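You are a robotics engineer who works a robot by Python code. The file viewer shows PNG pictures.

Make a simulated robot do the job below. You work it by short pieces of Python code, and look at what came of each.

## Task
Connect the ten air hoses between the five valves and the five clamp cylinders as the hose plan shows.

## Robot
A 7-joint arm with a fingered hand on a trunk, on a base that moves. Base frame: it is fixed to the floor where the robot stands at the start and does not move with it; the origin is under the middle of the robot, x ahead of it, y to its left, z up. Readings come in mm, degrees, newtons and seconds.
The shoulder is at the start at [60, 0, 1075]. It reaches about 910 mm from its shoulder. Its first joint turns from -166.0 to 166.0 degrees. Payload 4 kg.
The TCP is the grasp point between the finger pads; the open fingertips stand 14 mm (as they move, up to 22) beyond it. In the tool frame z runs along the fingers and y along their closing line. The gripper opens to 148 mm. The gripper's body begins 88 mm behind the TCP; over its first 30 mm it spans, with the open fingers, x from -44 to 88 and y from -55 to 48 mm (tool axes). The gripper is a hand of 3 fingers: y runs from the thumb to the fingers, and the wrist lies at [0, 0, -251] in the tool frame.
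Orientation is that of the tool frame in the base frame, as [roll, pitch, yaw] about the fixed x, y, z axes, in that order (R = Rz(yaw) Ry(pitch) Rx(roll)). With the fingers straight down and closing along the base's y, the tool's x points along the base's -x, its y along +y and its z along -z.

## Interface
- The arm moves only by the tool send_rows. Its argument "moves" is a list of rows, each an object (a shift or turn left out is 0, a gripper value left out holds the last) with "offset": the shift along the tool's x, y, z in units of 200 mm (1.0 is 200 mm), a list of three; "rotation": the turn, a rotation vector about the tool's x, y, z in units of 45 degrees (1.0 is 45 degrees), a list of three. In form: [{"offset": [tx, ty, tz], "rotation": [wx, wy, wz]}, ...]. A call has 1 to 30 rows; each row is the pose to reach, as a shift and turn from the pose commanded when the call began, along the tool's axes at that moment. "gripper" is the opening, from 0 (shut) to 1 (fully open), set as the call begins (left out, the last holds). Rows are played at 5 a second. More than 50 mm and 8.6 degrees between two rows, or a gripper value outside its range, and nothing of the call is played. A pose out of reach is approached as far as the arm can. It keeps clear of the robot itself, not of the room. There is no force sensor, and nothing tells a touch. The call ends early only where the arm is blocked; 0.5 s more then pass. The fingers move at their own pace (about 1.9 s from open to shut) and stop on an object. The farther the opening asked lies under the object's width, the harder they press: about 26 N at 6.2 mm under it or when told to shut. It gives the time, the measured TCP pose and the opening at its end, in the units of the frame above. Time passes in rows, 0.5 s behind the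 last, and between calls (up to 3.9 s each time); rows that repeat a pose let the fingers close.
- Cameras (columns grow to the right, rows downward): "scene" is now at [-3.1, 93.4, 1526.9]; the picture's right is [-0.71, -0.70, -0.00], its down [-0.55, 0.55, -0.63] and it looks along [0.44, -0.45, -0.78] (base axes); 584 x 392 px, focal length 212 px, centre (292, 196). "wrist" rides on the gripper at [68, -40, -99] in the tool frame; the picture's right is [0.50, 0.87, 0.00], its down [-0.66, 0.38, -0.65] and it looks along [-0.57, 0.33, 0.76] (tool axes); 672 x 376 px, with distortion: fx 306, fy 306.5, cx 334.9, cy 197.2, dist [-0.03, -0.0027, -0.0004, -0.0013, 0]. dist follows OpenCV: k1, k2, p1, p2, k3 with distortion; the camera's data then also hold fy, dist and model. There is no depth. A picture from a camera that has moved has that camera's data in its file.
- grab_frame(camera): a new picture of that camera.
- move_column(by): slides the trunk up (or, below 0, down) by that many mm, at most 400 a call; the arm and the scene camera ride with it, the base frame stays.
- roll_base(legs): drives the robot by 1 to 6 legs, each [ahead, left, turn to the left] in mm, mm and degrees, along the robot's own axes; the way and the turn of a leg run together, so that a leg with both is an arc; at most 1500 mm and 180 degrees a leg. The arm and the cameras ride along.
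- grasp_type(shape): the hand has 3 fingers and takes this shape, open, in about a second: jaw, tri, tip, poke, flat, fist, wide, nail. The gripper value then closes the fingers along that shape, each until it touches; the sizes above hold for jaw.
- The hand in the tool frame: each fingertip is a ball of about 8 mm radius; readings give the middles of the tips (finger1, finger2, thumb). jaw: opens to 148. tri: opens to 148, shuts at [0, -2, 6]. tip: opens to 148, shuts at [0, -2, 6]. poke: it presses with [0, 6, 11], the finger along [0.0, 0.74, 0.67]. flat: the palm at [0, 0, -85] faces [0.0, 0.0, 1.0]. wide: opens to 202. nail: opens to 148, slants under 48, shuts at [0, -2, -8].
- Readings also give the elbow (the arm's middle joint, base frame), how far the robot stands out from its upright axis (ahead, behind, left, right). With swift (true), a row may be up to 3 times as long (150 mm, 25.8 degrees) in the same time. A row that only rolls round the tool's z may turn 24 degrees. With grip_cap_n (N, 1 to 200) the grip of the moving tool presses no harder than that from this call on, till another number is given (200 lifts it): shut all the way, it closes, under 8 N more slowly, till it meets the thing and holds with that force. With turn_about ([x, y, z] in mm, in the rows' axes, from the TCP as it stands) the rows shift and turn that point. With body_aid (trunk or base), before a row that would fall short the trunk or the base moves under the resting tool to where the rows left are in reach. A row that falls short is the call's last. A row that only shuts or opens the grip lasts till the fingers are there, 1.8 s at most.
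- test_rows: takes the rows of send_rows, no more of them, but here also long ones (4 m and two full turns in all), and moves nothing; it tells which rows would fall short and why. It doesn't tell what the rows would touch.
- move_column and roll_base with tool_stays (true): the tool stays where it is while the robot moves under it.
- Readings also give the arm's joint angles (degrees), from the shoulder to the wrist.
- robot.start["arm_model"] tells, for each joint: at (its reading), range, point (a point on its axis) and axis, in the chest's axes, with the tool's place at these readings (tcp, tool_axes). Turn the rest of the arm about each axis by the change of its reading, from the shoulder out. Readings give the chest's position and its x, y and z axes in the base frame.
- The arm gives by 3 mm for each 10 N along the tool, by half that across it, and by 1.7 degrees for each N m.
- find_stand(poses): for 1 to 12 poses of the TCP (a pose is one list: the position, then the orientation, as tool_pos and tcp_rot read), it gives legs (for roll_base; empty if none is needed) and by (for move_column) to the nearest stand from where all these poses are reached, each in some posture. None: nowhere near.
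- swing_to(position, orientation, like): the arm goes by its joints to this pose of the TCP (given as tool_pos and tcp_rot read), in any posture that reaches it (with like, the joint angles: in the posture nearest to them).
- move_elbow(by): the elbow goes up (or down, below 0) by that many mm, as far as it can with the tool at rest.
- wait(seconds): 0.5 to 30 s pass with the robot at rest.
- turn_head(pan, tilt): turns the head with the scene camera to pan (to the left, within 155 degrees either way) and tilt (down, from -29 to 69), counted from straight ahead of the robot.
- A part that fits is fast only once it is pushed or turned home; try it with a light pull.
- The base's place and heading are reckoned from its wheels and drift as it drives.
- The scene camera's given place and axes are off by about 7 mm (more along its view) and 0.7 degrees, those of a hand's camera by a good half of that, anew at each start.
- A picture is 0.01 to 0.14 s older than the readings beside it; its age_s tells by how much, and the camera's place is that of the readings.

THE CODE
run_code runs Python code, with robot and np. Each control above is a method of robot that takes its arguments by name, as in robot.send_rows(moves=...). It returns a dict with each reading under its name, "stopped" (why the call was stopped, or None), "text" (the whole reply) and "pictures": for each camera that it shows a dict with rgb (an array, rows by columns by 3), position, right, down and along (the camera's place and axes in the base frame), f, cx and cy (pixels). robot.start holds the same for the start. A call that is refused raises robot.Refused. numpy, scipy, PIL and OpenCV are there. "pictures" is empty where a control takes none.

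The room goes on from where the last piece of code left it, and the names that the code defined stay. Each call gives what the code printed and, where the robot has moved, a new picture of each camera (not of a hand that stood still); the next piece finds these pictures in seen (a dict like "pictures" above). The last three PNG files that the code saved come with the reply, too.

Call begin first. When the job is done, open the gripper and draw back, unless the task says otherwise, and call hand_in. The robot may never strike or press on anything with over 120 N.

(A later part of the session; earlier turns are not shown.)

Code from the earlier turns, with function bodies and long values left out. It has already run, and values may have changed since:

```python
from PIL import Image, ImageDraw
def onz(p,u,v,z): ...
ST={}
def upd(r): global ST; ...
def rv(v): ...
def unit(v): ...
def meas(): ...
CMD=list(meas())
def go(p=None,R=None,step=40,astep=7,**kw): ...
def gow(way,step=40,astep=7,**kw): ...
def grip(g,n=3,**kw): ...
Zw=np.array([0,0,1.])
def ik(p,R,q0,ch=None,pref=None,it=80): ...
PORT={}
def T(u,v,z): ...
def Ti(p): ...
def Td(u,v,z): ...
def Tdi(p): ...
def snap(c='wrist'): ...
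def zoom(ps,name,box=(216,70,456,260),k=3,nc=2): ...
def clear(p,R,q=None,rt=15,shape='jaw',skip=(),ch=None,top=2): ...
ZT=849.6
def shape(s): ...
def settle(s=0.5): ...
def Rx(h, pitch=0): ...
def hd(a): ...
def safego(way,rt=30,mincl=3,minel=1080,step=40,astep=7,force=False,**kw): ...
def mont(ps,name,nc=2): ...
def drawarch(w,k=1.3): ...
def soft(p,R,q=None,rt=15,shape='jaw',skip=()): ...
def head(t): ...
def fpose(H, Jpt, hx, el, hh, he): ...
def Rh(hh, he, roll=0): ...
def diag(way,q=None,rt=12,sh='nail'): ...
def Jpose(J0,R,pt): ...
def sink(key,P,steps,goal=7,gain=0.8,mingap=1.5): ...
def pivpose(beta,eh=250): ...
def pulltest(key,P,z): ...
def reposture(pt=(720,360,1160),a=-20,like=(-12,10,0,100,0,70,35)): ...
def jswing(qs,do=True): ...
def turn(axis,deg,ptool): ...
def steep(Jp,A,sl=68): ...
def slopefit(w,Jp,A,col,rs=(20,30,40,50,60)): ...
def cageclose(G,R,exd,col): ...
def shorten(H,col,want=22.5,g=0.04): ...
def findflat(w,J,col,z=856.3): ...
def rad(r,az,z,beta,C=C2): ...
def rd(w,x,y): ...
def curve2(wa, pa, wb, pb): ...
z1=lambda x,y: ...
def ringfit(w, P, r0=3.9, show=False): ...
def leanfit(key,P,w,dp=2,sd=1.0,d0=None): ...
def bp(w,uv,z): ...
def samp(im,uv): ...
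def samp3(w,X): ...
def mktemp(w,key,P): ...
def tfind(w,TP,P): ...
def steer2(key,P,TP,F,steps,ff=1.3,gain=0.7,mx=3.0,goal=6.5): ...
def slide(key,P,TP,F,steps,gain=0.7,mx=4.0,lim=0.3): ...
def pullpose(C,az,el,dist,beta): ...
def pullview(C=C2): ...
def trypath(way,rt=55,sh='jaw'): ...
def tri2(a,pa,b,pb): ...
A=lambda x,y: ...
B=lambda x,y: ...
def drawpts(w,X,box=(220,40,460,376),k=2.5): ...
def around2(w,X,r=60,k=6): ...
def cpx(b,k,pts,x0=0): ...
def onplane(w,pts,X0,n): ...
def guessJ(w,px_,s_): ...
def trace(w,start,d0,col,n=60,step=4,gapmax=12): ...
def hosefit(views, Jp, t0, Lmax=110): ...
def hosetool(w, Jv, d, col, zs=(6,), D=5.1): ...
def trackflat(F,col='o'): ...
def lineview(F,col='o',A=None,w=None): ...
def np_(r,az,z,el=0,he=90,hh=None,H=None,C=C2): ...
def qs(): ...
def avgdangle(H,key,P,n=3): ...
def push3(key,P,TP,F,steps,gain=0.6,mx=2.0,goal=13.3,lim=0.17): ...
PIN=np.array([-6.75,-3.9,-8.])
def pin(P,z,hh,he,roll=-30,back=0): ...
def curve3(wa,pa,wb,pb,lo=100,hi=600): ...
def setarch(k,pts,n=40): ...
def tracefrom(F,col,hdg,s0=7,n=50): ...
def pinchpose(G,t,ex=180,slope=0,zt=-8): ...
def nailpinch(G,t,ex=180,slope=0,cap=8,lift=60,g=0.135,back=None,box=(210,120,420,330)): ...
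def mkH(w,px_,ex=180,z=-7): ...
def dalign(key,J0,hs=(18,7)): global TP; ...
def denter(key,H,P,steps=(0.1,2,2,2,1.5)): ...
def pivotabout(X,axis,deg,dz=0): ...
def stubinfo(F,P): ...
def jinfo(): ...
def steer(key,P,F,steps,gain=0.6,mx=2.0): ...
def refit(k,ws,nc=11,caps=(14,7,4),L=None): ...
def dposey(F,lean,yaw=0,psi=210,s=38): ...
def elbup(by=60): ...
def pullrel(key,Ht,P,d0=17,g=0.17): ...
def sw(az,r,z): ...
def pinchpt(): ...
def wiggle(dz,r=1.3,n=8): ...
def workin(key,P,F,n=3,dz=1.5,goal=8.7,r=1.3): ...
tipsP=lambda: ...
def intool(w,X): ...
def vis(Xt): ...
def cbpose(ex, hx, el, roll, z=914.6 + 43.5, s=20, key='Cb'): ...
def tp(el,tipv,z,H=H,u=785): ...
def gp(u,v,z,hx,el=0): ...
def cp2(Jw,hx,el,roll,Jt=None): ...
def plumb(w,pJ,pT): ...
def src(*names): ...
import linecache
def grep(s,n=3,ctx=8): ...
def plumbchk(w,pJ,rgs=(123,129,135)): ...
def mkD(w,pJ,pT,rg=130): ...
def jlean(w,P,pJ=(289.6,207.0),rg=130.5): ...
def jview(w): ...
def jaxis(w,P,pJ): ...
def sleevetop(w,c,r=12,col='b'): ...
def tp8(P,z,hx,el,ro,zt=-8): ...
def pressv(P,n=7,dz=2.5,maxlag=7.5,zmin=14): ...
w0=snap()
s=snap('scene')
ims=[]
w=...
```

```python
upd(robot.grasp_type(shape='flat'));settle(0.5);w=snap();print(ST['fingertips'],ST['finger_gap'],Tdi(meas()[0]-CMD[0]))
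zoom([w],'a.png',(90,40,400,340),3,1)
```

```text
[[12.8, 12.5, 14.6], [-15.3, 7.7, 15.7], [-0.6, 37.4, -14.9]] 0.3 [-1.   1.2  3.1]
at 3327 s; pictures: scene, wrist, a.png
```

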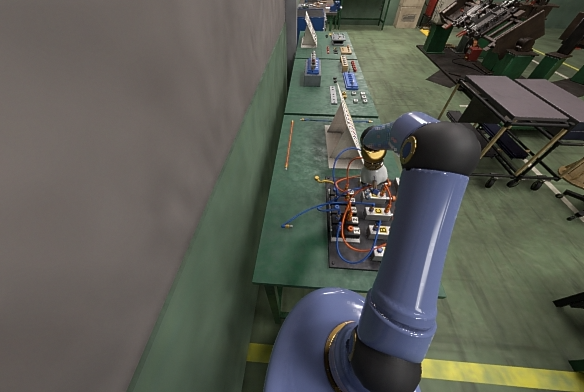

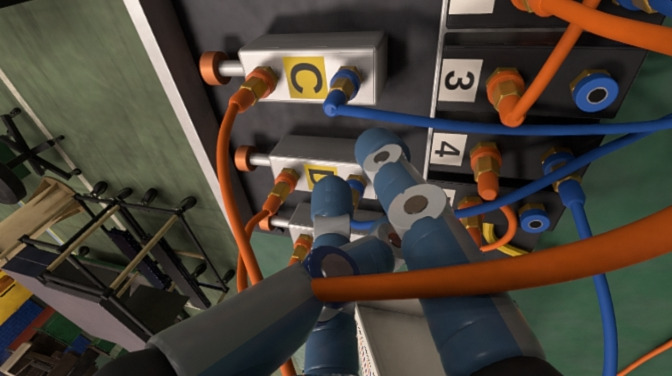

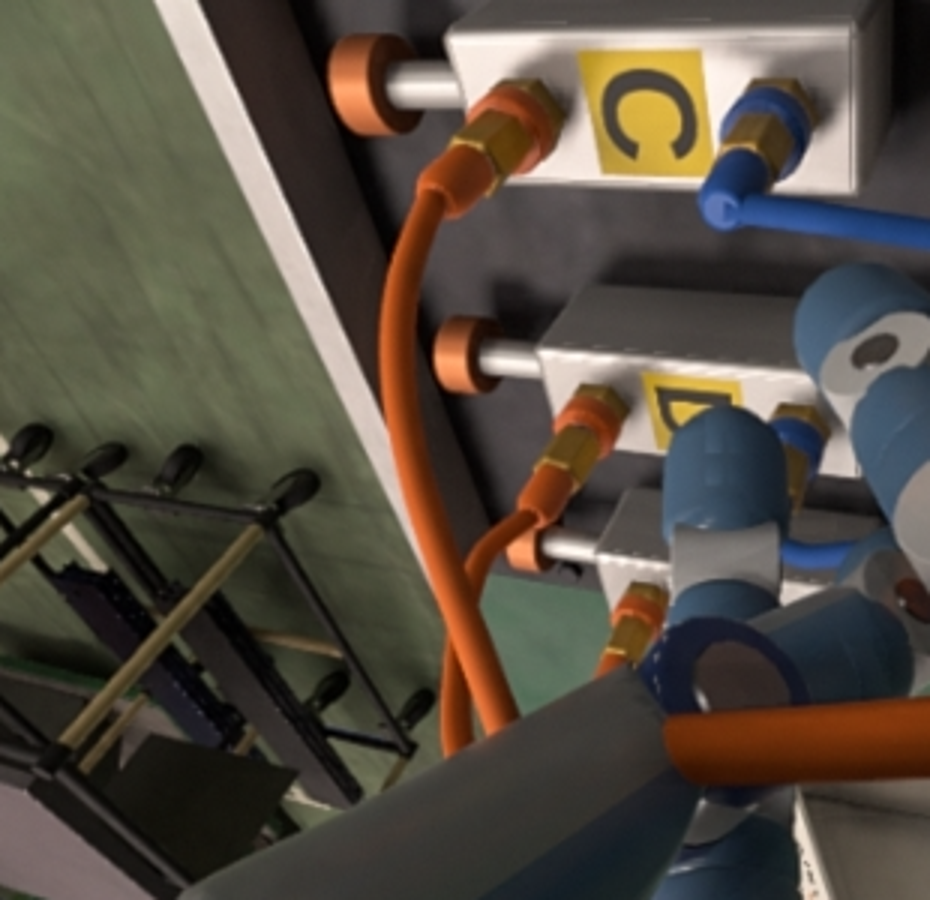

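```python
KN=np.array([0,-3,-56.])
def kpose(u,v,z,tilt):
    R=rv(np.cross(Zw,hd(145))*tilt)@cbpose(240,-6,0,0)[1];return (T(u,v,z)-R@KN,R)
print(Ti(CMD[0]+CMD[1]@KN).round())
wy=[kpose(510,250,1075,0),kpose(505,255,1090,10)];diag(wy);ims=[]
for x in wy:
    go(*x,step=5,astep=2.5);settle(0.5);w=snap();ims.append(w);print(Tdi(meas()[0]-CMD[0]),ST['fingertips'])
mont(ims,'a.png',2)
```

```text
[ 513.  243. 1055.]
[ 512.  248. 1019.] wr [ 512.  248. 1270.] [25, 36, 19, 88, -13, 58, -57] err 0 (73.1, 'Cb', 24) [(-2, 'Do2o', 31), (14, 'Co5o', 22)]
[ 515.  248. 1035.] wr [ 480.  273. 1283.] [33, 33, 24, 91, -4, 54, -65] err 0 (87.3, 'Cb', 24) [(-4, 'Do2o', 31), (12, 'Co5o', 19)]
[-0.   0.9  1.8] [[13.8, 13.0, 15.0], [-15.3, 7.7, 15.7], [-0.1, 33.9, -11.1]]
[-0.2  0.5  0.9] [[12.6, 13.2, 14.7], [-15.3, 7.7, 15.7], [0.3, 34.0, -11.5]]
at 3331 s; pictures: scene, wrist, a.png
```

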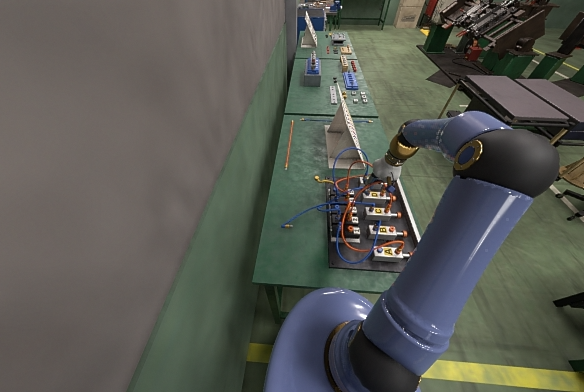

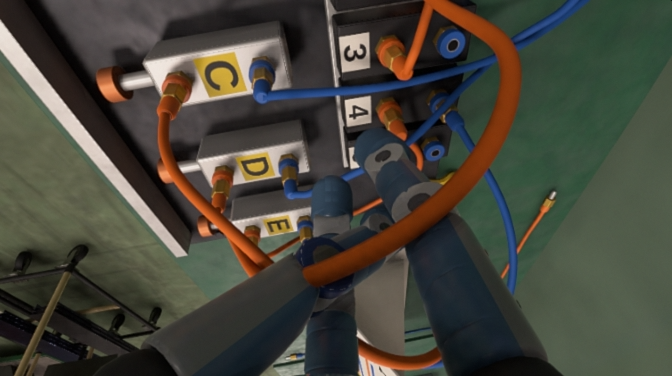

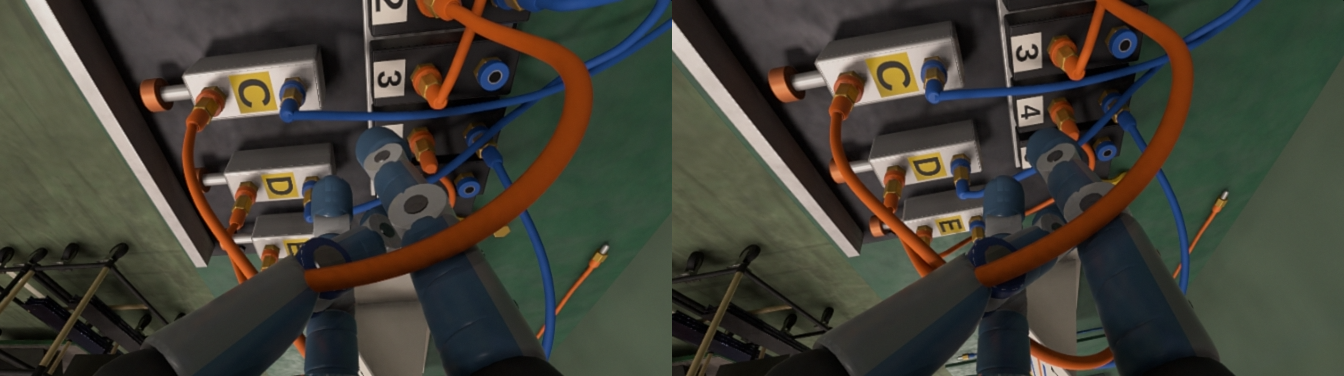

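```python
ims=[];t0=np.array(ST['fingertips'][2])
for i in range(6):
    go(CMD[0]+[0,0,6],step=3);w=snap();lag=Tdi(meas()[0]-CMD[0]);dt=np.array(ST['fingertips'][2])-t0;print(Ti(CMD[0]+CMD[1]@KN).round(),lag,dt.round(1));ims.append(np.array(Image.fromarray(w['rgb']).crop((200,130,480,330)).resize((476,340),Image.BICUBIC)))
    if lag[2]<-3.0 or np.linalg.norm(dt)>5: break
mont(ims,'a.png',3)
```

```text
[ 505.  255. 1096.] [-0.7  1.7  1.2] [0. 0. 0.]
[ 505.  255. 1102.] [-1.7 -1.   0.4] [-0.7 -1.5  1.7]
[ 505.  255. 1108.] [-0.5  0.   3.1] [-0.1  0.4  0.4]
[ 505.  255. 1114.] [-0.4  2.1  2.3] [-0.1  0.4  0.4]
[ 505.  255. 1120.] [-0.2  0.7  2.2] [-0.1  0.4  0.4]
[ 505.  255. 1126.] [-0.   1.5  1.3] [-0.1  0.4  0.4]
at 3336 s; pictures: scene, wrist, a.png
```

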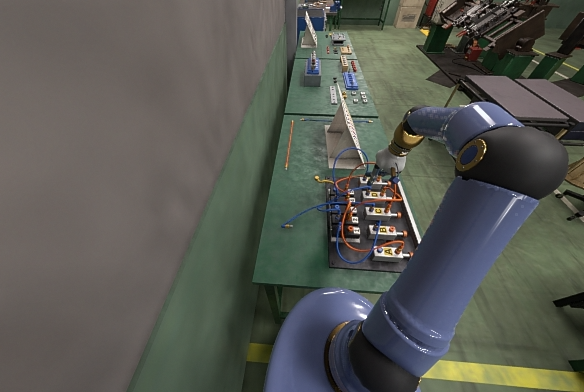

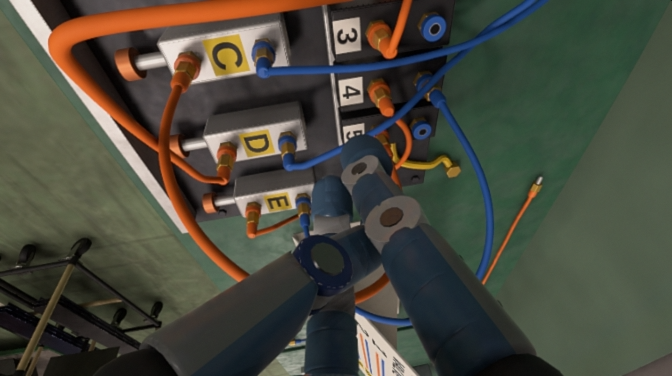

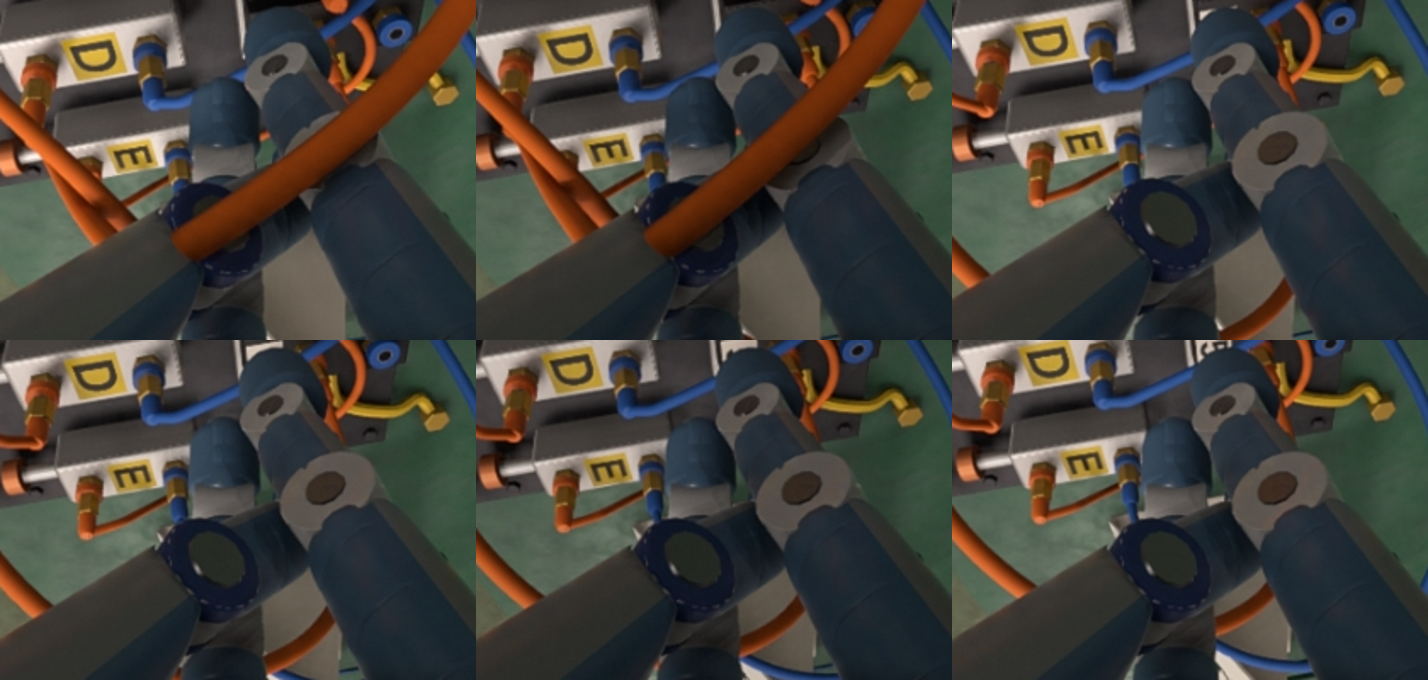

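```python
for z in (1150,1190,1230):
    ok=go(*kpose(505+(z-1126)*0.3,255+(z-1126)*0.3,z,max(0,10-(z-1126)*0.1)),step=8,astep=2.5);print(ok,Tdi(meas()[0]-CMD[0]))
    if not ok: break
settle(0.5);w=snap();Image.fromarray(drawarch(w,1.6)).save('a.png')
s=snap('scene');Image.fromarray(s['rgb']).crop((260,130,430,290)).resize((1020,960),Image.BICUBIC).save('b.png')
```

```text
True [-0.2  1.9  2.2]
True [0.6 1.3 2.6]
True [0.9 2.3 4.1]
at 3341 s; pictures: scene, wrist, a.png, b.png
```

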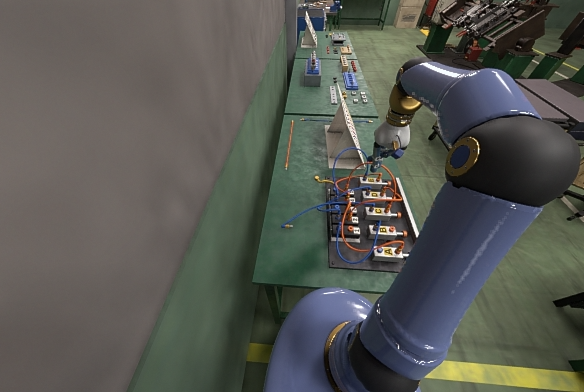

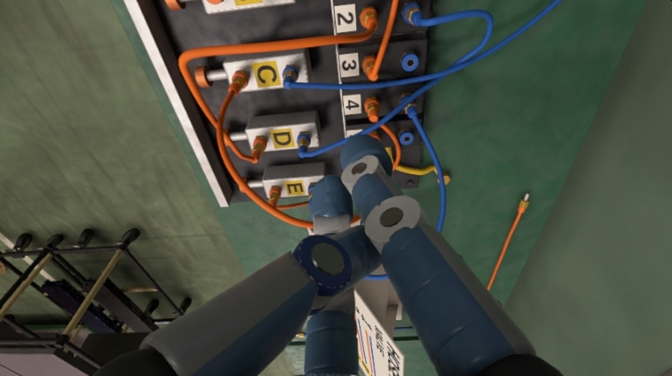

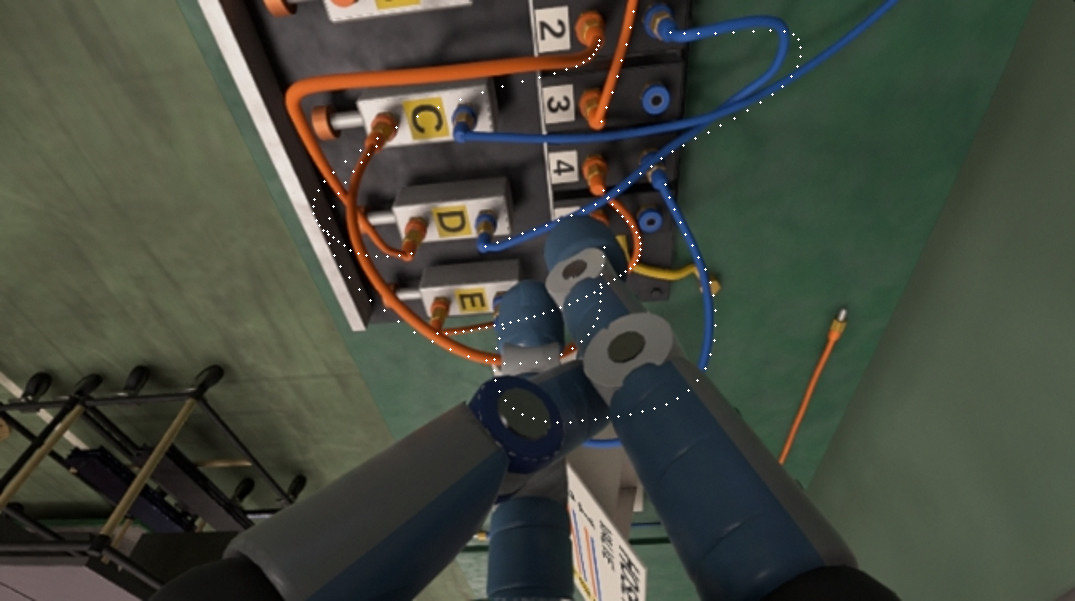

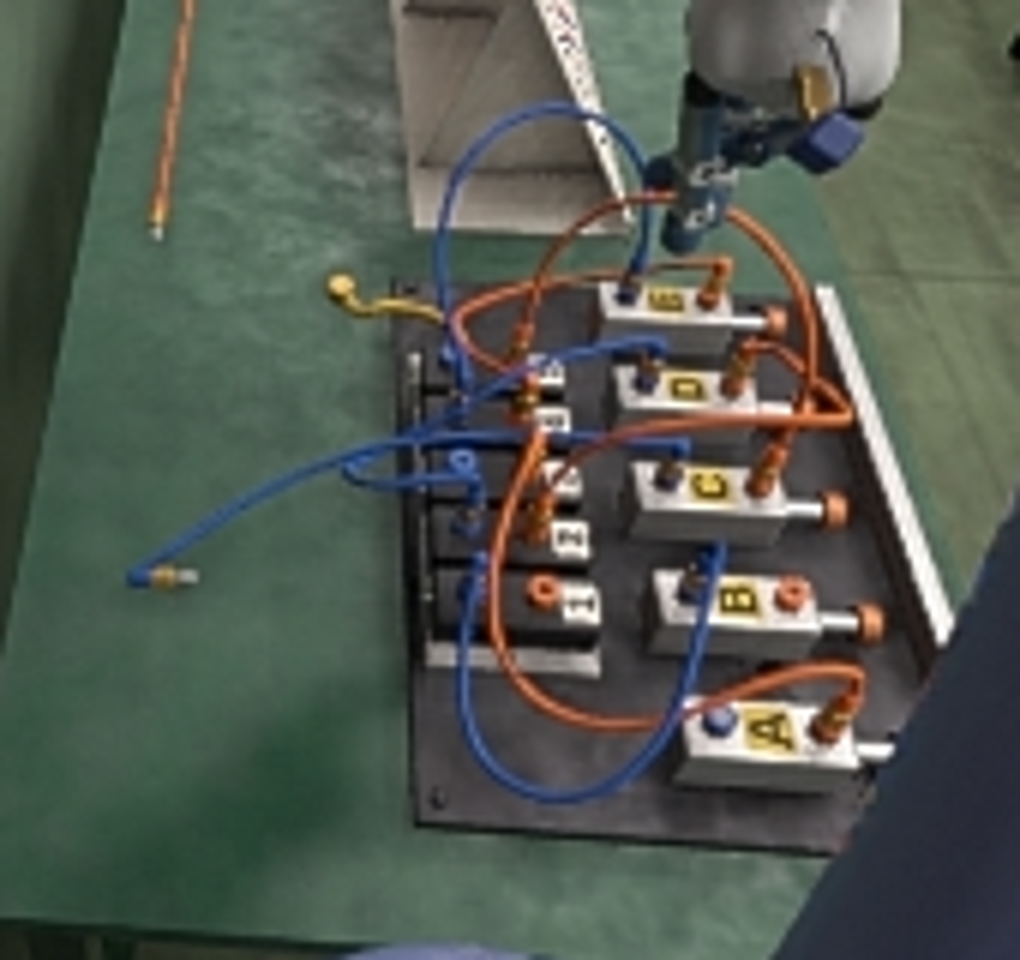

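```python
ks=sorted([k for k in linecache.cache if k.startswith('code')],key=lambda k:int(k[4:]));print(ks[:3],ks[-3:],len(ks))
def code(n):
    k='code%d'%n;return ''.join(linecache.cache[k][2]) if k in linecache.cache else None
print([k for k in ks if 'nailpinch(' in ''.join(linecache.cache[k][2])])
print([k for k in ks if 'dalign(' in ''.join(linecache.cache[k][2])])
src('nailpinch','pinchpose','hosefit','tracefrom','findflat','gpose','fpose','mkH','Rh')
```

```text
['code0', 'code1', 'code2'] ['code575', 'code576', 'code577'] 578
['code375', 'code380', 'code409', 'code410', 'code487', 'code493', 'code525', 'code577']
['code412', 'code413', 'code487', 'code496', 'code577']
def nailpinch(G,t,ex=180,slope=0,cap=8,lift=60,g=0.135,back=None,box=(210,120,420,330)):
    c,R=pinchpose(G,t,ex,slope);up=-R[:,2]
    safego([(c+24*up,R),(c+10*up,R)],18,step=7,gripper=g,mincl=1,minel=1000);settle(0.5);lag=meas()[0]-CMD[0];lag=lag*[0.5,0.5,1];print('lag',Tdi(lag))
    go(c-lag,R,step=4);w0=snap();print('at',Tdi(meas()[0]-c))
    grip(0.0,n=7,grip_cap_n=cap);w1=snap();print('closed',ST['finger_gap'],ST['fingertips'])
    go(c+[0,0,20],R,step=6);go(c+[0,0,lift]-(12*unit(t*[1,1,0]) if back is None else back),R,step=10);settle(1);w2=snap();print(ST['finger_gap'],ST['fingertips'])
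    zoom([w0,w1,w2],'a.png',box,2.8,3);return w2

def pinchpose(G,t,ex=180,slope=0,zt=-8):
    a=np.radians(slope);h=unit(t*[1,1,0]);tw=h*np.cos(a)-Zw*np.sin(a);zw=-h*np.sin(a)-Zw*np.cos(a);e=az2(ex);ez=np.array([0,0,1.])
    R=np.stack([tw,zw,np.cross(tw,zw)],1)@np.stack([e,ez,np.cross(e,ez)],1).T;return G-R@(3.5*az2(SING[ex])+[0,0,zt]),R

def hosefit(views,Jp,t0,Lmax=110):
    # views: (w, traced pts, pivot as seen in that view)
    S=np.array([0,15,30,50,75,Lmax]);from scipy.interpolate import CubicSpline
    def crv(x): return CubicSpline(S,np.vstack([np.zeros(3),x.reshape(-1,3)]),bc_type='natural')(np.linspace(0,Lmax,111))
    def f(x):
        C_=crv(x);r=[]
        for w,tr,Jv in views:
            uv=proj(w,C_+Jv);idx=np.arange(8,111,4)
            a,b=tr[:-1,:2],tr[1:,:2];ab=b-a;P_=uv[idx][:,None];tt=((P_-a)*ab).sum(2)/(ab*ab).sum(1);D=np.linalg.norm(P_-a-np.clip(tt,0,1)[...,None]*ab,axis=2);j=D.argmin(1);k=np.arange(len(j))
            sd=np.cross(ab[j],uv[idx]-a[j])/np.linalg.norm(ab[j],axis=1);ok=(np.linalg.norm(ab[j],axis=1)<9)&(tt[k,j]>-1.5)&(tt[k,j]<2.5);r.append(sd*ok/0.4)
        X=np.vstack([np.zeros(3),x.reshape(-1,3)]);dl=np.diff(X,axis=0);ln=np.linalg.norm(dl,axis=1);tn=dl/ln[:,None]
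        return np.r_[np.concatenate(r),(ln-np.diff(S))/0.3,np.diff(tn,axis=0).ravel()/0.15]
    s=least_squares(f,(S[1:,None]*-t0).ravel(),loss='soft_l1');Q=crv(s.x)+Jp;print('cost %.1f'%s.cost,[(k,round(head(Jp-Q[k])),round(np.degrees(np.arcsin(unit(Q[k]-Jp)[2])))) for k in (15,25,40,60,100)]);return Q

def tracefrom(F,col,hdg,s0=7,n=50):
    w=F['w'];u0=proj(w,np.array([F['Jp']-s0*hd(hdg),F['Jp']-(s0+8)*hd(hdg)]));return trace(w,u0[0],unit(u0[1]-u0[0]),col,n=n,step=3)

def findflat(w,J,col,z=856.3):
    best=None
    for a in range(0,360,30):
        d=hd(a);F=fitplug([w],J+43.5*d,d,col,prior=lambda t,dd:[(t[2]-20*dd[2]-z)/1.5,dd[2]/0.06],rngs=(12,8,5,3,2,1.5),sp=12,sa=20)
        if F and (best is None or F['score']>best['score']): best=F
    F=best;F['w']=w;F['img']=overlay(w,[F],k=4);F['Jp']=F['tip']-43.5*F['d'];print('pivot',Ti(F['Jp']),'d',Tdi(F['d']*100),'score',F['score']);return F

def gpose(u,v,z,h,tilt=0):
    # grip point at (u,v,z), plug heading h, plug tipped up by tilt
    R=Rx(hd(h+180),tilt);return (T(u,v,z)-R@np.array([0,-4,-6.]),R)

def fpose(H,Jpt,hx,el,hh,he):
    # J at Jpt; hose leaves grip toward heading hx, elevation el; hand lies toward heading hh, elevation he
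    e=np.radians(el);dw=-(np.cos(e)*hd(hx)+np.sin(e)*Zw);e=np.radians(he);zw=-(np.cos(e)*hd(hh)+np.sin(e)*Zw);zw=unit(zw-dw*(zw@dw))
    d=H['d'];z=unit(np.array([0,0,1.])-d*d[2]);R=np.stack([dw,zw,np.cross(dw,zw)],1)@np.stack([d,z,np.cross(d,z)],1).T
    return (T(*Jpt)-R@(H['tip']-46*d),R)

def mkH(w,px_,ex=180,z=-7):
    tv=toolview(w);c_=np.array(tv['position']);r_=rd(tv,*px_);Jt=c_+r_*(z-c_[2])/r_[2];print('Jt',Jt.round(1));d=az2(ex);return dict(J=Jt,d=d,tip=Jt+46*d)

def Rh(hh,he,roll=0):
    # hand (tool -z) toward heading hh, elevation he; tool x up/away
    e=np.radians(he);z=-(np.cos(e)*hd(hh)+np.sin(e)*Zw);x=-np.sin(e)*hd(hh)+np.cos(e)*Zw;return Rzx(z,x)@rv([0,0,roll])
at 3341 s; pictures: none, as the robot has not moved
```

```python
shape('jaw');grip(0.17,n=4)
print(robot.start['arm_model']['joints'][6] if 'joints' in robot.start['arm_model'] else robot.start['arm_model'])
Hn0=dict(J=np.array([-17.,-4,-7]),d=unit(np.array([-1,-0.1,0.0])));Hn0['tip']=Hn0['J']+46*Hn0['d']
print('neg');q1=diag([(T(650,300,1170),Rx(hd(10),0)),(T(700,320,1150),Rx(hd(-70),0)),(T(740,320,1130),Rx(hd(-150),0)),(T(835,312,920),Rx(hd(-150),0)),(T(835,312,856),Rx(hd(-150),0)),
  fpose(Hn0,(810,260,960),200,22,20,68),fpose(Hn0,(750,190,1000),185,50,5,40),fpose(Hn0,(685,150,1015),180,78,-5,12),fpose(Hn0,(622,145,1000),180,90,-10,0),fpose(Hn0,(620,145,946),180,90,-10,0)])
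print('pos');q1=diag([(T(650,300,1170),Rx(hd(90),0)),(T(740,320,1130),Rx(hd(170),0)),(T(835,312,920),Rx(hd(205),0)),(T(835,312,856),Rx(hd(205),0)),
  fpose(Hn0,(810,260,960),200,22,20,68),fpose(Hn0,(750,190,1000),185,50,5,40),fpose(Hn0,(685,150,1015),180,78,-5,12),fpose(Hn0,(622,145,1000),180,90,-10,0),fpose(Hn0,(620,145,946),180,90,-10,0)])
```

```text
{'at': [-4.25, -33.96, -56.95, 108.85, -27.92, 91.17, -138.23], 'range': [[-164.0, 164.0], [-84.0, 118.0], [-147.0, 147.0], [2.0, 147.0], [-164.0, 164.0], [-115.0, 115.0], [-172.0, 172.0]], 'point': [[60.1, 0.0, -161.7], [60.1, 0.0, 0.2], [3.8, -4.2, 83.9], [-108.7, -43.2, 290.5], [-53.0, -131.3, 324.9], [93.4, -295.4, 329.3], [93.4, -295.4, 259.3]], 'axis': [[-0.0001, 0.0, -1.0], [-0.0741, 0.9973, 0.0], [-0.5571, -0.0414, 0.8294], [0.6529, 0.5954, 0.4682], [0.6657, -0.7459, 0.0203], [0.7461, 0.6658, 0.0001], [0.0, 0.0001, -1.0]], 'slides': [False, False, False, False, False, False, False], 'tcp': [93.4, -295.3, 78.6], 'tool_axes': [[-1.0, 0.0003, 0.0], [0.0003, 1.0, 0.0001], [0.0, 0.0001, -1.0]]}
neg
[ 650.  300. 1170.] wr [ 650.  300. 1421.] [11, 17, 20, 88, -6, 75, -1] err 0 (223.1, '2b', 12) [(166, 'Do2o', 15), (171, 'Co5o', 18)]
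[ 700.  320. 1150.] wr [ 700.  320. 1401.] [-2, 15, 11, 94, -3, 71, 83] err 0 (184.2, 'wall', 40) [(179, 'Db2b', 0), (185, 'Do2o', 15)]
[ 740.  320. 1130.] wr [ 740.  320. 1381.] [-15, 17, 1, 94, 0, 68, 166] err 0 (183.0, 'wall', 36) [(167, 'Db2b', 2), (192, 'Do2o', 3)]
[835. 312. 920.] wr [ 835.  312. 1171.] [-32, 41, -7, 97, 7, 42, 171] err 0 (70.5, 'table', 0) [(76, 'Db2b', 7), (146, 'Eb4b', 40)]
[835. 312. 856.] wr [ 835.  312. 1107.] [-31, 49, -6, 97, 8, 35, 170] err 0 (6.5, 'table', 0) [(68, 'Db2b', 40), (144, 'Eb4b', 40)]
[792. 256. 960.] wr [ 880.  288. 1193.] [-58, 53, -45, 86, 15, 55, 171] err 0 (47.0, 'wall', 39) [(65, 'Db2b', 3), (142, 'Eb4b', 40)]
[ 733.  191. 1009.] wr [ 925.  208. 1170.] [-55, 89, -91, 52, 40, 89, 171] err 1 (2.1, 'wall', 39) [(86, 'Db2b', 15), (90, 'Eb4b', 1)]
[ 675.  153. 1031.] wr [ 919.  131. 1083.] [-33, 103, -138, 20, 60, 111, 167] err 21 (7.6, 'wall', 39) [(27, 'Eb4b', 24), (91, 'Db2b', 19)]
[ 616.  148. 1017.] wr [ 863.  105. 1017.] [-22, 102, -145, 3, 59, 114, 171] err 24 (34.0, '4b', 18) [(-3, 'Eb4b', 17), (44, 'Co5o', 24)]
[614. 148. 963.] wr [861. 105. 963.] [-22, 106, -146, 3, 61, 114, 171] err 38 (12.7, '4b', 15) [(-4, 'Eb4b', 5), (25, 'Eo4o', 14)]
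pos
[ 650.  300. 1170.] wr [ 650.  300. 1421.] [21, 19, 32, 88, -10, 76, -77] err 0 (223.0, '2b', 24) [(161, 'Do2o', 27), (181, 'Co5o', 27)]
[ 740.  320. 1130.] wr [ 740.  320. 1381.] [21, 23, 49, 94, -19, 71, -139] err 0 (174.6, 'wall', 19) [(170, 'Db2b', 0), (201, 'Do2o', 3)]
[835. 312. 920.] wr [ 835.  312. 1171.] [4, 49, 43, 97, -42, 51, -148] err 0 (70.5, 'table', 0) [(78, 'Db2b', 7), (143, 'Eb4b', 40)]
[835. 312. 856.] wr [ 835.  312. 1107.] [1, 56, 38, 97, -47, 44, -145] err 0 (6.5, 'table', 0) [(61, 'Db2b', 40), (140, 'Eb4b', 40)]
[792. 256. 960.] wr [ 880.  288. 1193.] [-8, 49, 33, 86, -51, 67, -146] err 0 (47.0, 'wall', 39) [(65, 'Db2b', 3), (142, 'Eb4b', 40)]
[ 733.  191. 1009.] wr [ 925.  208. 1170.] [-22, 64, 19, 52, -59, 96, -146] err 0 (2.1, 'wall', 39) [(86, 'Db2b', 15), (90, 'Eb4b', 1)]
[ 675.  153. 1031.] wr [ 919.  131. 1083.] [-26, 86, 5, 20, -74, 113, -162] err 16 (7.6, 'wall', 39) [(27, 'Eb4b', 24), (91, 'Db2b', 19)]
[ 616.  148. 1017.] wr [ 863.  105. 1017.] [-22, 100, -2, 3, -80, 114, -171] err 18 (34.0, '4b', 18) [(-3, 'Eb4b', 17), (44, 'Co5o', 24)]
[614. 148. 963.] wr [861. 105. 963.] [-22, 104, 0, 3, -79, 114, -166] err 31 (12.7, '4b', 15) [(-4, 'Eb4b', 5), (25, 'Eo4o', 14)]
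at 3345 s; pictures: scene, wrist
```

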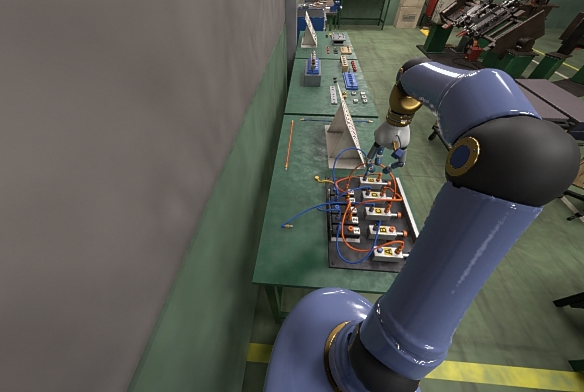

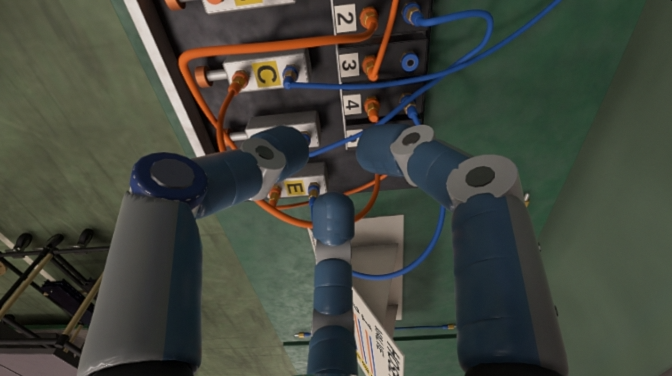

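```python
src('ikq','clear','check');print(PIN)
P5=PORT['5b']+Td(-2,0,0)
def lp(J,hh,he,roll=0,Jt=np.array([-17.,-4,-7])):
    R=Rh(hh,he,roll);return (np.array(J)-R@Jt,R)
for hh in (-10,0,10,20,30,45):
    for he in (10,20,30,45):
        p_,R_=lp(P5+[0,0,41],hh,he);q,e,a=ik(p_,R_,np.array([-15,80,15,40,-65,95,-150.]),None,it=80)
        p2,R2=pin(P5,19,hh,he,-29,3);q2,e2,a2=ik(p2,R2,q,None,it=80)
        print(hh,he,'err %.0f'%max(e,a),q.round().astype(int).tolist(),clear(p_,R_,q,12,'nail',top=1)[0],soft(p_,R_,q,12,'nail')[0],'| pin err %.0f'%max(e2,a2),clear(p2,R2,q2,14,'nail',skip=('5b',),top=1)[0],soft(p2,R2,q2,14,'nail')[0])
```

```text
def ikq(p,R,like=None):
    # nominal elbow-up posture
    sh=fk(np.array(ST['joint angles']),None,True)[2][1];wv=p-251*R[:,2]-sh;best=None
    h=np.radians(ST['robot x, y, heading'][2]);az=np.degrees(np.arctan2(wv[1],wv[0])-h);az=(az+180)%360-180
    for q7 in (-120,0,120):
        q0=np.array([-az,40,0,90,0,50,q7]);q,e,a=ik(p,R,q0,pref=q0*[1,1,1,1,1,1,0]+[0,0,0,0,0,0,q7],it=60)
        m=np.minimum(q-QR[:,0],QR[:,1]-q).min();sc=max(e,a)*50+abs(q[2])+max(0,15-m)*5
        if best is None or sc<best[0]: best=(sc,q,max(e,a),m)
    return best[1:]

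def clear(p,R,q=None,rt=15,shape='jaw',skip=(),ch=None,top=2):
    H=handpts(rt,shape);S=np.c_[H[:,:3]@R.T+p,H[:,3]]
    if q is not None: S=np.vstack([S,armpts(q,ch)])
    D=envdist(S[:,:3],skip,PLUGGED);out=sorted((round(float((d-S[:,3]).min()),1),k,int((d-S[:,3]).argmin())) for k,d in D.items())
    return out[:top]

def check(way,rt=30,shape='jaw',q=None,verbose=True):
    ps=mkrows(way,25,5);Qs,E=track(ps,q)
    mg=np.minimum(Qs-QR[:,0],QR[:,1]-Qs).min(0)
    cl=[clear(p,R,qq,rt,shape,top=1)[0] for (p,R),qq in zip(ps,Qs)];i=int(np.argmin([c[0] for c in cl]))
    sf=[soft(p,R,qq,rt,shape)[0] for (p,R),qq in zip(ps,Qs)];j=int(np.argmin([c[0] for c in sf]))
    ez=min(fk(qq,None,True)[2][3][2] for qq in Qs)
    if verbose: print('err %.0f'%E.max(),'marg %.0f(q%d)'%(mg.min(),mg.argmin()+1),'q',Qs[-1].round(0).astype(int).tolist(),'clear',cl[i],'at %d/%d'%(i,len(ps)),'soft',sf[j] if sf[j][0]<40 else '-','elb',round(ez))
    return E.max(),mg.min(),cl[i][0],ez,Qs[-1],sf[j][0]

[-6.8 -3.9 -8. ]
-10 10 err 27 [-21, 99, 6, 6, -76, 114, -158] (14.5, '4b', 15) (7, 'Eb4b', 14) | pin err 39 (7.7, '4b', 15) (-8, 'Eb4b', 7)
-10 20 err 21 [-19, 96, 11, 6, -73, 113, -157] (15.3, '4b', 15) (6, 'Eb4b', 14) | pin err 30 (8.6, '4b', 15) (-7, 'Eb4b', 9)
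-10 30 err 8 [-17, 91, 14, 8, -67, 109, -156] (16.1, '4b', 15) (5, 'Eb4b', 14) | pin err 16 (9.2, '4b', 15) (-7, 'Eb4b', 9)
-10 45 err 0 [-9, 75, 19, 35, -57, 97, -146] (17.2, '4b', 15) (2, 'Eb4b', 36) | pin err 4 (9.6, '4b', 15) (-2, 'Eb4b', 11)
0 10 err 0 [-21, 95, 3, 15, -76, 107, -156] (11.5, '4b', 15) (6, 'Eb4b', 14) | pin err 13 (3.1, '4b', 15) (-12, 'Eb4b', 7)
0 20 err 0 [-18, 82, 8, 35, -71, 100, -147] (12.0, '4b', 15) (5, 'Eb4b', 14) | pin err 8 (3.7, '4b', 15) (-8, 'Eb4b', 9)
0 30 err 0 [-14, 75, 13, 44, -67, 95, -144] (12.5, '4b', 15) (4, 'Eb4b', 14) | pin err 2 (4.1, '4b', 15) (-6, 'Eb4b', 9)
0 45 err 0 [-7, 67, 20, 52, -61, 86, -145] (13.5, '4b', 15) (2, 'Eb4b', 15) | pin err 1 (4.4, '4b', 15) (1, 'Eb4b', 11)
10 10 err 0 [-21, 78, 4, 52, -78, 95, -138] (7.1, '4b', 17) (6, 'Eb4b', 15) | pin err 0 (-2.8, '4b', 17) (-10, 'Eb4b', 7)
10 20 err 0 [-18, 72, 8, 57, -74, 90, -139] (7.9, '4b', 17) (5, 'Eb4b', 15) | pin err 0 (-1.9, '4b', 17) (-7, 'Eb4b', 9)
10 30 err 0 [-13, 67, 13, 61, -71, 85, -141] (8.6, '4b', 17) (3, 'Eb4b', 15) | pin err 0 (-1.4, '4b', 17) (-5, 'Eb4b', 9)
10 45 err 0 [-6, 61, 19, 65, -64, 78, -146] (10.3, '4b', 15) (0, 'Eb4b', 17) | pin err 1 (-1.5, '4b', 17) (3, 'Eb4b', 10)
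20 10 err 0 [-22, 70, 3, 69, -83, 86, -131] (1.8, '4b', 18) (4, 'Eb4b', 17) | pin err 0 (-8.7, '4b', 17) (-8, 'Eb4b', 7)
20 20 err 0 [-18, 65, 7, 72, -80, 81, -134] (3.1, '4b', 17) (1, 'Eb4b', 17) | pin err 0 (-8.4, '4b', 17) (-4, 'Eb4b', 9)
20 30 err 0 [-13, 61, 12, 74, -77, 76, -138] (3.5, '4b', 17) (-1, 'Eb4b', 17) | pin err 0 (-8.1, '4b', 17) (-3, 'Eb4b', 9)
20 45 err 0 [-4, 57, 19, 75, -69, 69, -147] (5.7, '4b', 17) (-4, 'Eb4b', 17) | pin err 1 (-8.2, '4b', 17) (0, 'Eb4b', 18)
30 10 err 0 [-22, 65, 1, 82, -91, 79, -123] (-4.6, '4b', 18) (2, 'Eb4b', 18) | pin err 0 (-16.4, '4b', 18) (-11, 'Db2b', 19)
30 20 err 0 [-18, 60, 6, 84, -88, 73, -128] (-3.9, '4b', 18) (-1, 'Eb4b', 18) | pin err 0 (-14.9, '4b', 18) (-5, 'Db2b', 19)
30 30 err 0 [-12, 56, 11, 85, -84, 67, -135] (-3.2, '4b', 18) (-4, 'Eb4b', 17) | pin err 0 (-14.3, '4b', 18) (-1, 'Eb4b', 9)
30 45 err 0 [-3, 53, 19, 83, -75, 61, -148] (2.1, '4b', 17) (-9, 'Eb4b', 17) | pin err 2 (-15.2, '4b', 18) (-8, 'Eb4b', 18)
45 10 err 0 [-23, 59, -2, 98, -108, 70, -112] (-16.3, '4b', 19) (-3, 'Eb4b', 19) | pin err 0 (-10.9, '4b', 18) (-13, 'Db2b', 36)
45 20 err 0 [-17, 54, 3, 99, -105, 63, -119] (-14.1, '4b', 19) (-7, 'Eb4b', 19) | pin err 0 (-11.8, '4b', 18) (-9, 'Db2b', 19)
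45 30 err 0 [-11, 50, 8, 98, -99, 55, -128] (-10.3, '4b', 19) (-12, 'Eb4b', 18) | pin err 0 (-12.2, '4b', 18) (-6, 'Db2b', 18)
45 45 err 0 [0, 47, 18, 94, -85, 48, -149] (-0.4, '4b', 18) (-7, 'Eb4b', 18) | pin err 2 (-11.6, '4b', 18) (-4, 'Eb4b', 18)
at 3345 s; pictures: none, as the robot has not moved
```

```python
safego([(T(650,300,1170),Rx(hd(90),0)),(T(740,320,1130),Rx(hd(170),0))],22,step=25,astep=7);qs()
vw=[]
for pt,a in (((815,330,960),200),((835,300,925),215),((820,335,915),180)):
    safego([(T(*pt),Rx(hd(a),0))],22,step=25,astep=7);settle();vw.append(snap())
mont(vw,'a.png',2);qs()
```

```text
err 0 marg 33(q7) q [21, 23, 49, 94, -19, 71, -139] clear (173.7, 'wall', 19) at 24/25 soft - elb 1457
[21, 24, 50, 94, -19, 72, -138] gap 26.7
err 0 marg 27(q7) q [9, 42, 46, 103, -38, 52, -145] clear (96.0, 'table', 0) at 7/8 soft - elb 1388
err 0 marg 14(q7) q [5, 51, 46, 94, -44, 54, -158] clear (61.0, 'table', 0) at 3/4 soft - elb 1346
err 0 marg 18(q7) q [2, 45, 38, 104, -38, 45, -125] clear (51.0, 'table', 0) at 7/8 soft - elb 1350
[2, 44, 38, 104, -38, 45, -124] gap 26.7
at 3355 s; pictures: scene, wrist, a.png
```

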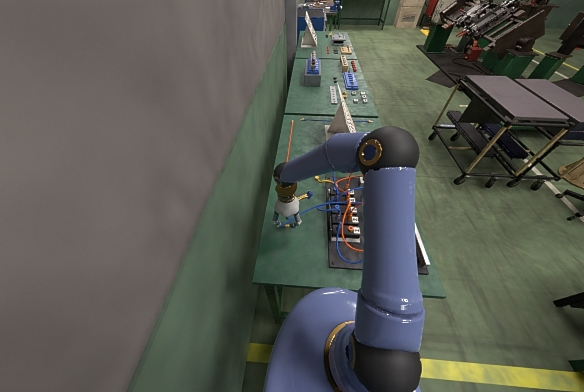

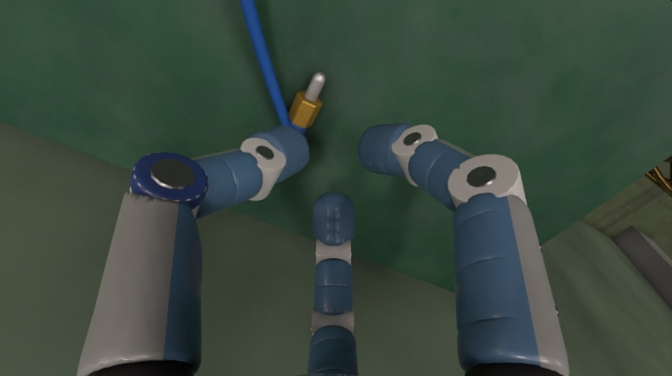

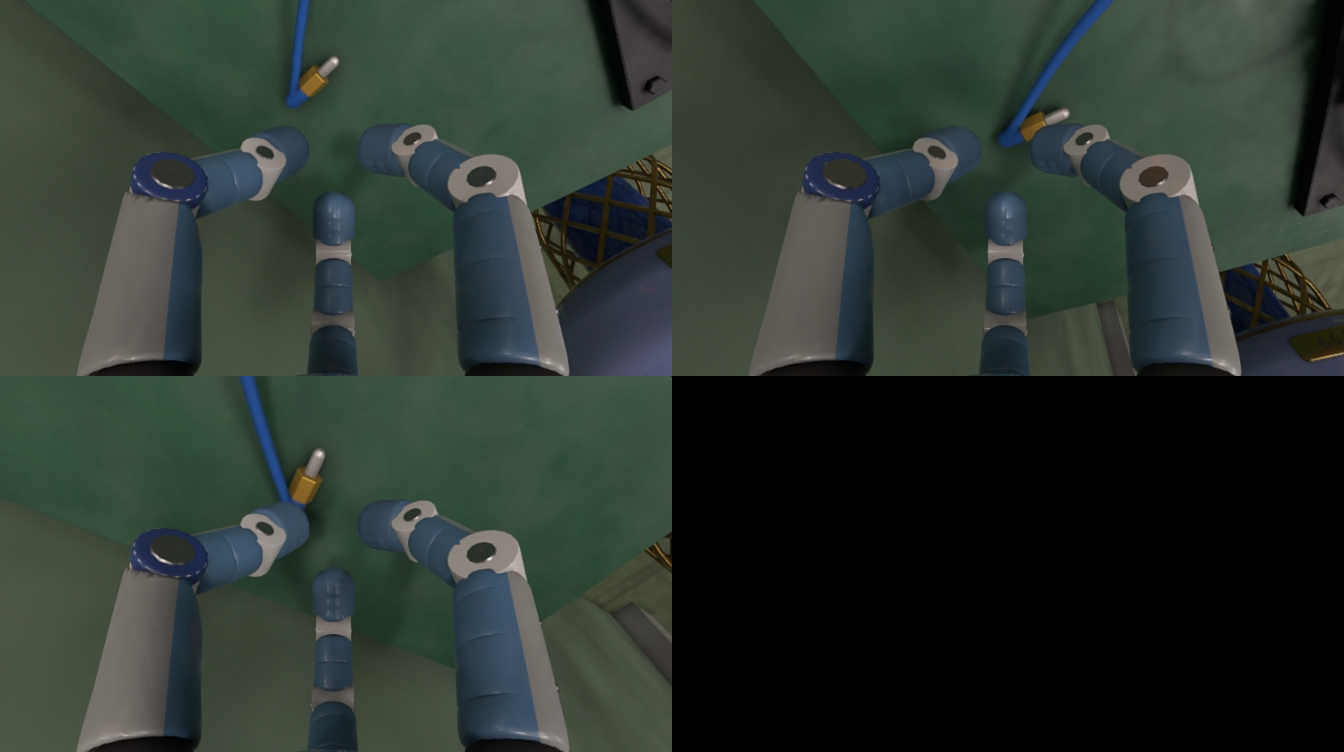

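```python
Jg=onz(vw[0],294,100,854);Fs=[findflat(w_,Jg,'b') for w_ in vw[:2]]
tr=[trace(vw[0],(296,80),unit(np.array([0.08,-1])),'b',n=25,step=3),trace(vw[1],(345,120),unit(np.array([0.55,-0.85])),'b',n=45,step=3),trace(vw[2],(281,112),unit(np.array([-0.33,-1])),'b',n=37,step=3)]
print([len(t_) for t_ in tr]);Jp=np.mean([F_['Jp'] for F_ in Fs],0);Jp[2]=max(Jp[2],T(0,0,854.2)[2])
vs=[(vw[0],tr[0],Fs[0]['Jp']),(vw[1],tr[1],Fs[1]['Jp']),(vw[2],tr[2],Jp)]
Q=hosefit(vs,Jp,unit(hd(30)-0.5*Zw));print(Ti(Q[[0,10,21,32,40,60,100]]).round(1))
mont([drawpts(w_,Q[::6]-Jp+Jv,(200,0,500,160),2) for w_,_,Jv in vs],'a.png',2)
```

```text
pivot [842.1 317.8 851. ] d [-99.7  -5.1   5.5] score 79.4
pivot [841.6 317.5 852.5] d [-99.7  -5.3   5.1] score 71.2
[25, 45, 37]
cost 13.6 [(15, 37, 10), (25, 37, 11), (40, 38, 11), (60, 38, 11), (100, 35, 12)]
[[841.8 317.6 854.2]
 [833.9 311.7 855.9]
 [825.3 305.1 858.1]
 [816.9 298.4 860.3]
 [810.8 293.5 861.7]
 [795.2 281.6 865.6]
 [762.4 261.  875.6]]
at 3355 s; pictures: a.png
```

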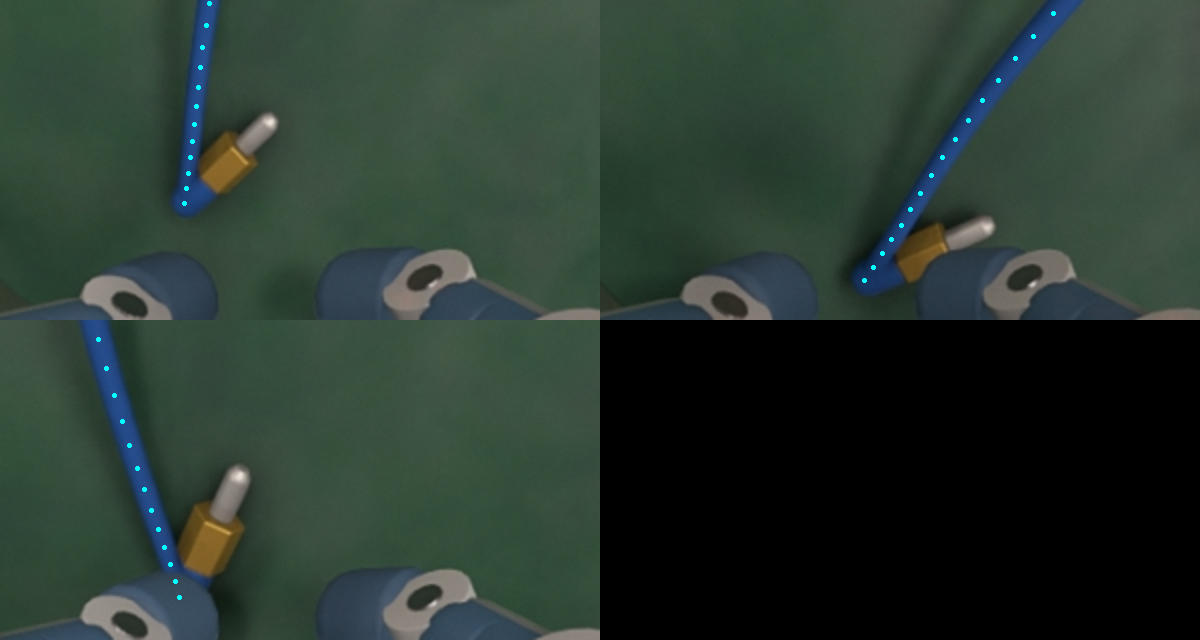

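```python
grip(0.0,n=6,grip_cap_n=5);Jt_=Ti(Jp);R=Rx(hd(200),0)
safego([sw(196,56,895)],9,step=20);settle();lag=meas()[0]-CMD[0];print(Tdi(lag));w0=snap()
zc=ZT+10.5-lag[2]
gow([sw(196,56,zc)],step=6);w1=snap();print(Ti(meas()[0]))
gow([sw(a,r_,zc) for a,r_ in ((190,48),(175,42),(155,40),(135,40),(115,40),(95,40),(75,41))],step=6);w2=snap()
go(CMD[0]+[0,0,45],step=10);w3=snap();mont([w0,w1,w2,w3],'a.png',2)
```

```text
err 0 marg 25(q7) q [9, 50, 41, 100, -43, 47, -147] clear (37.0, 'table', 0) at 4/5 soft (38, 'Db2b', 7) elb 1352
[-2.  -0.   0.3]
[786.2 302.5 866.1]
at 3367 s; pictures: scene, wrist, a.png
```

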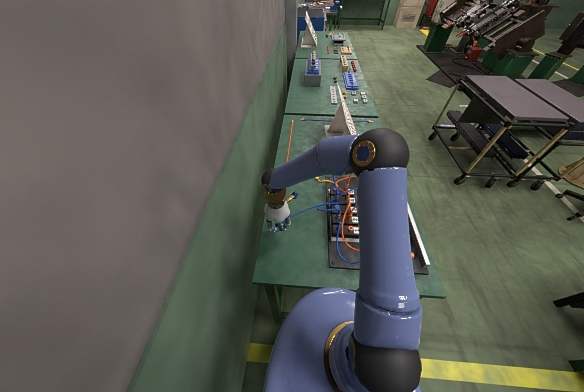

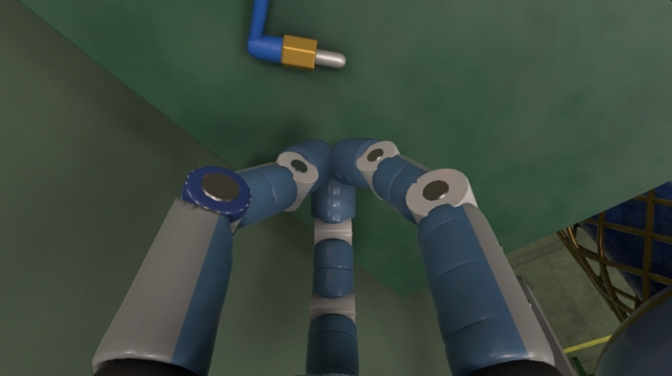

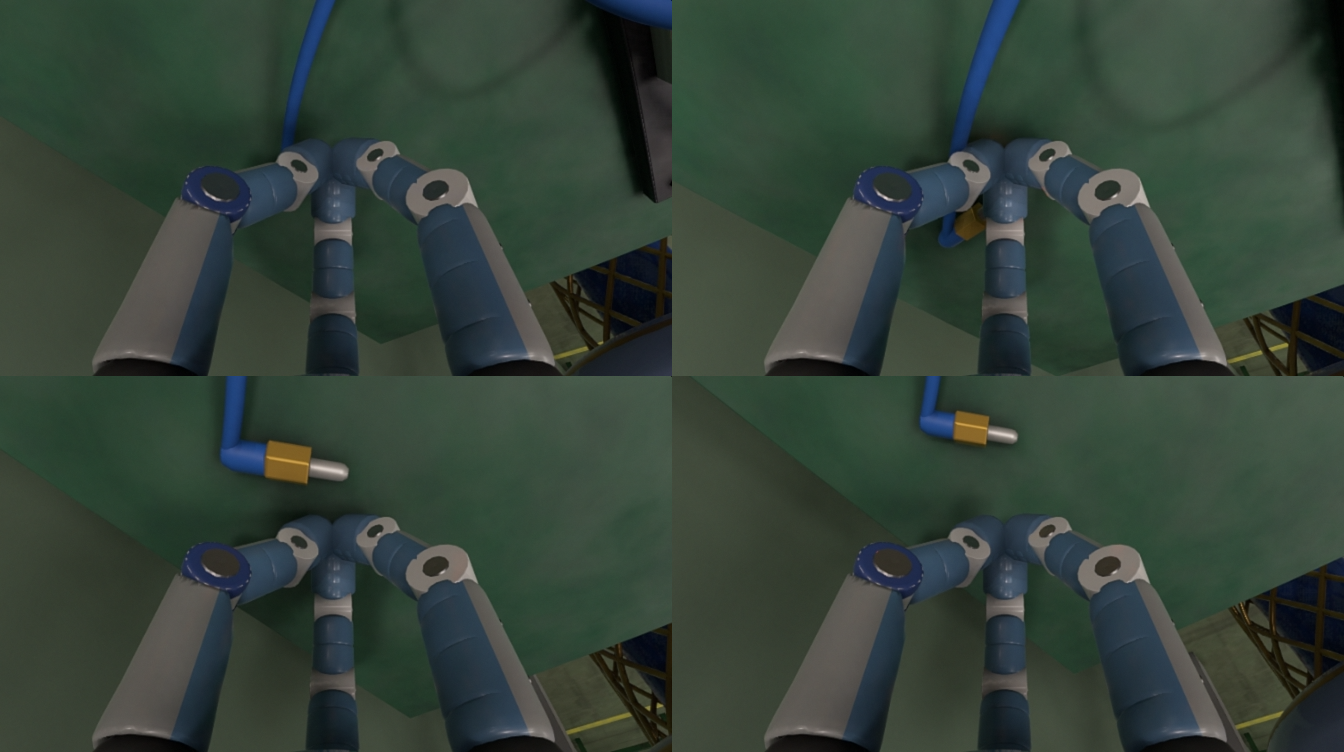

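```python
F=findflat(w3,onz(w3,257,46,854),'b');Jt_=Ti(F['Jp']);a0=head(F['d']);print(a0)
safego([sw(a0+38,36,895)],9,step=15);settle();lag=meas()[0]-CMD[0];zc=ZT+10.0-lag[2];print(Tdi(lag))
gow([sw(a0+38,36,zc)],step=6);w1=snap()
gow([sw(a,34,zc) for a in np.linspace(a0+20,72,5)],step=5);w2=snap()
go(CMD[0]+[0,0,45],step=10);w3=snap();mont([w1,w2],'a.png',2)
```

```text
pivot [852.2 302.2 855.4] d [-64.3  76.6   1.9] score 92.1
130.0322787579854
err 0 marg 28(q7) q [5, 50, 41, 99, -43, 48, -144] clear (37.0, 'table', 0) at 2/3 soft - elb 1350
[-1.7 -0.2 -2.1]
at 3375 s; pictures: scene, wrist, a.png
```

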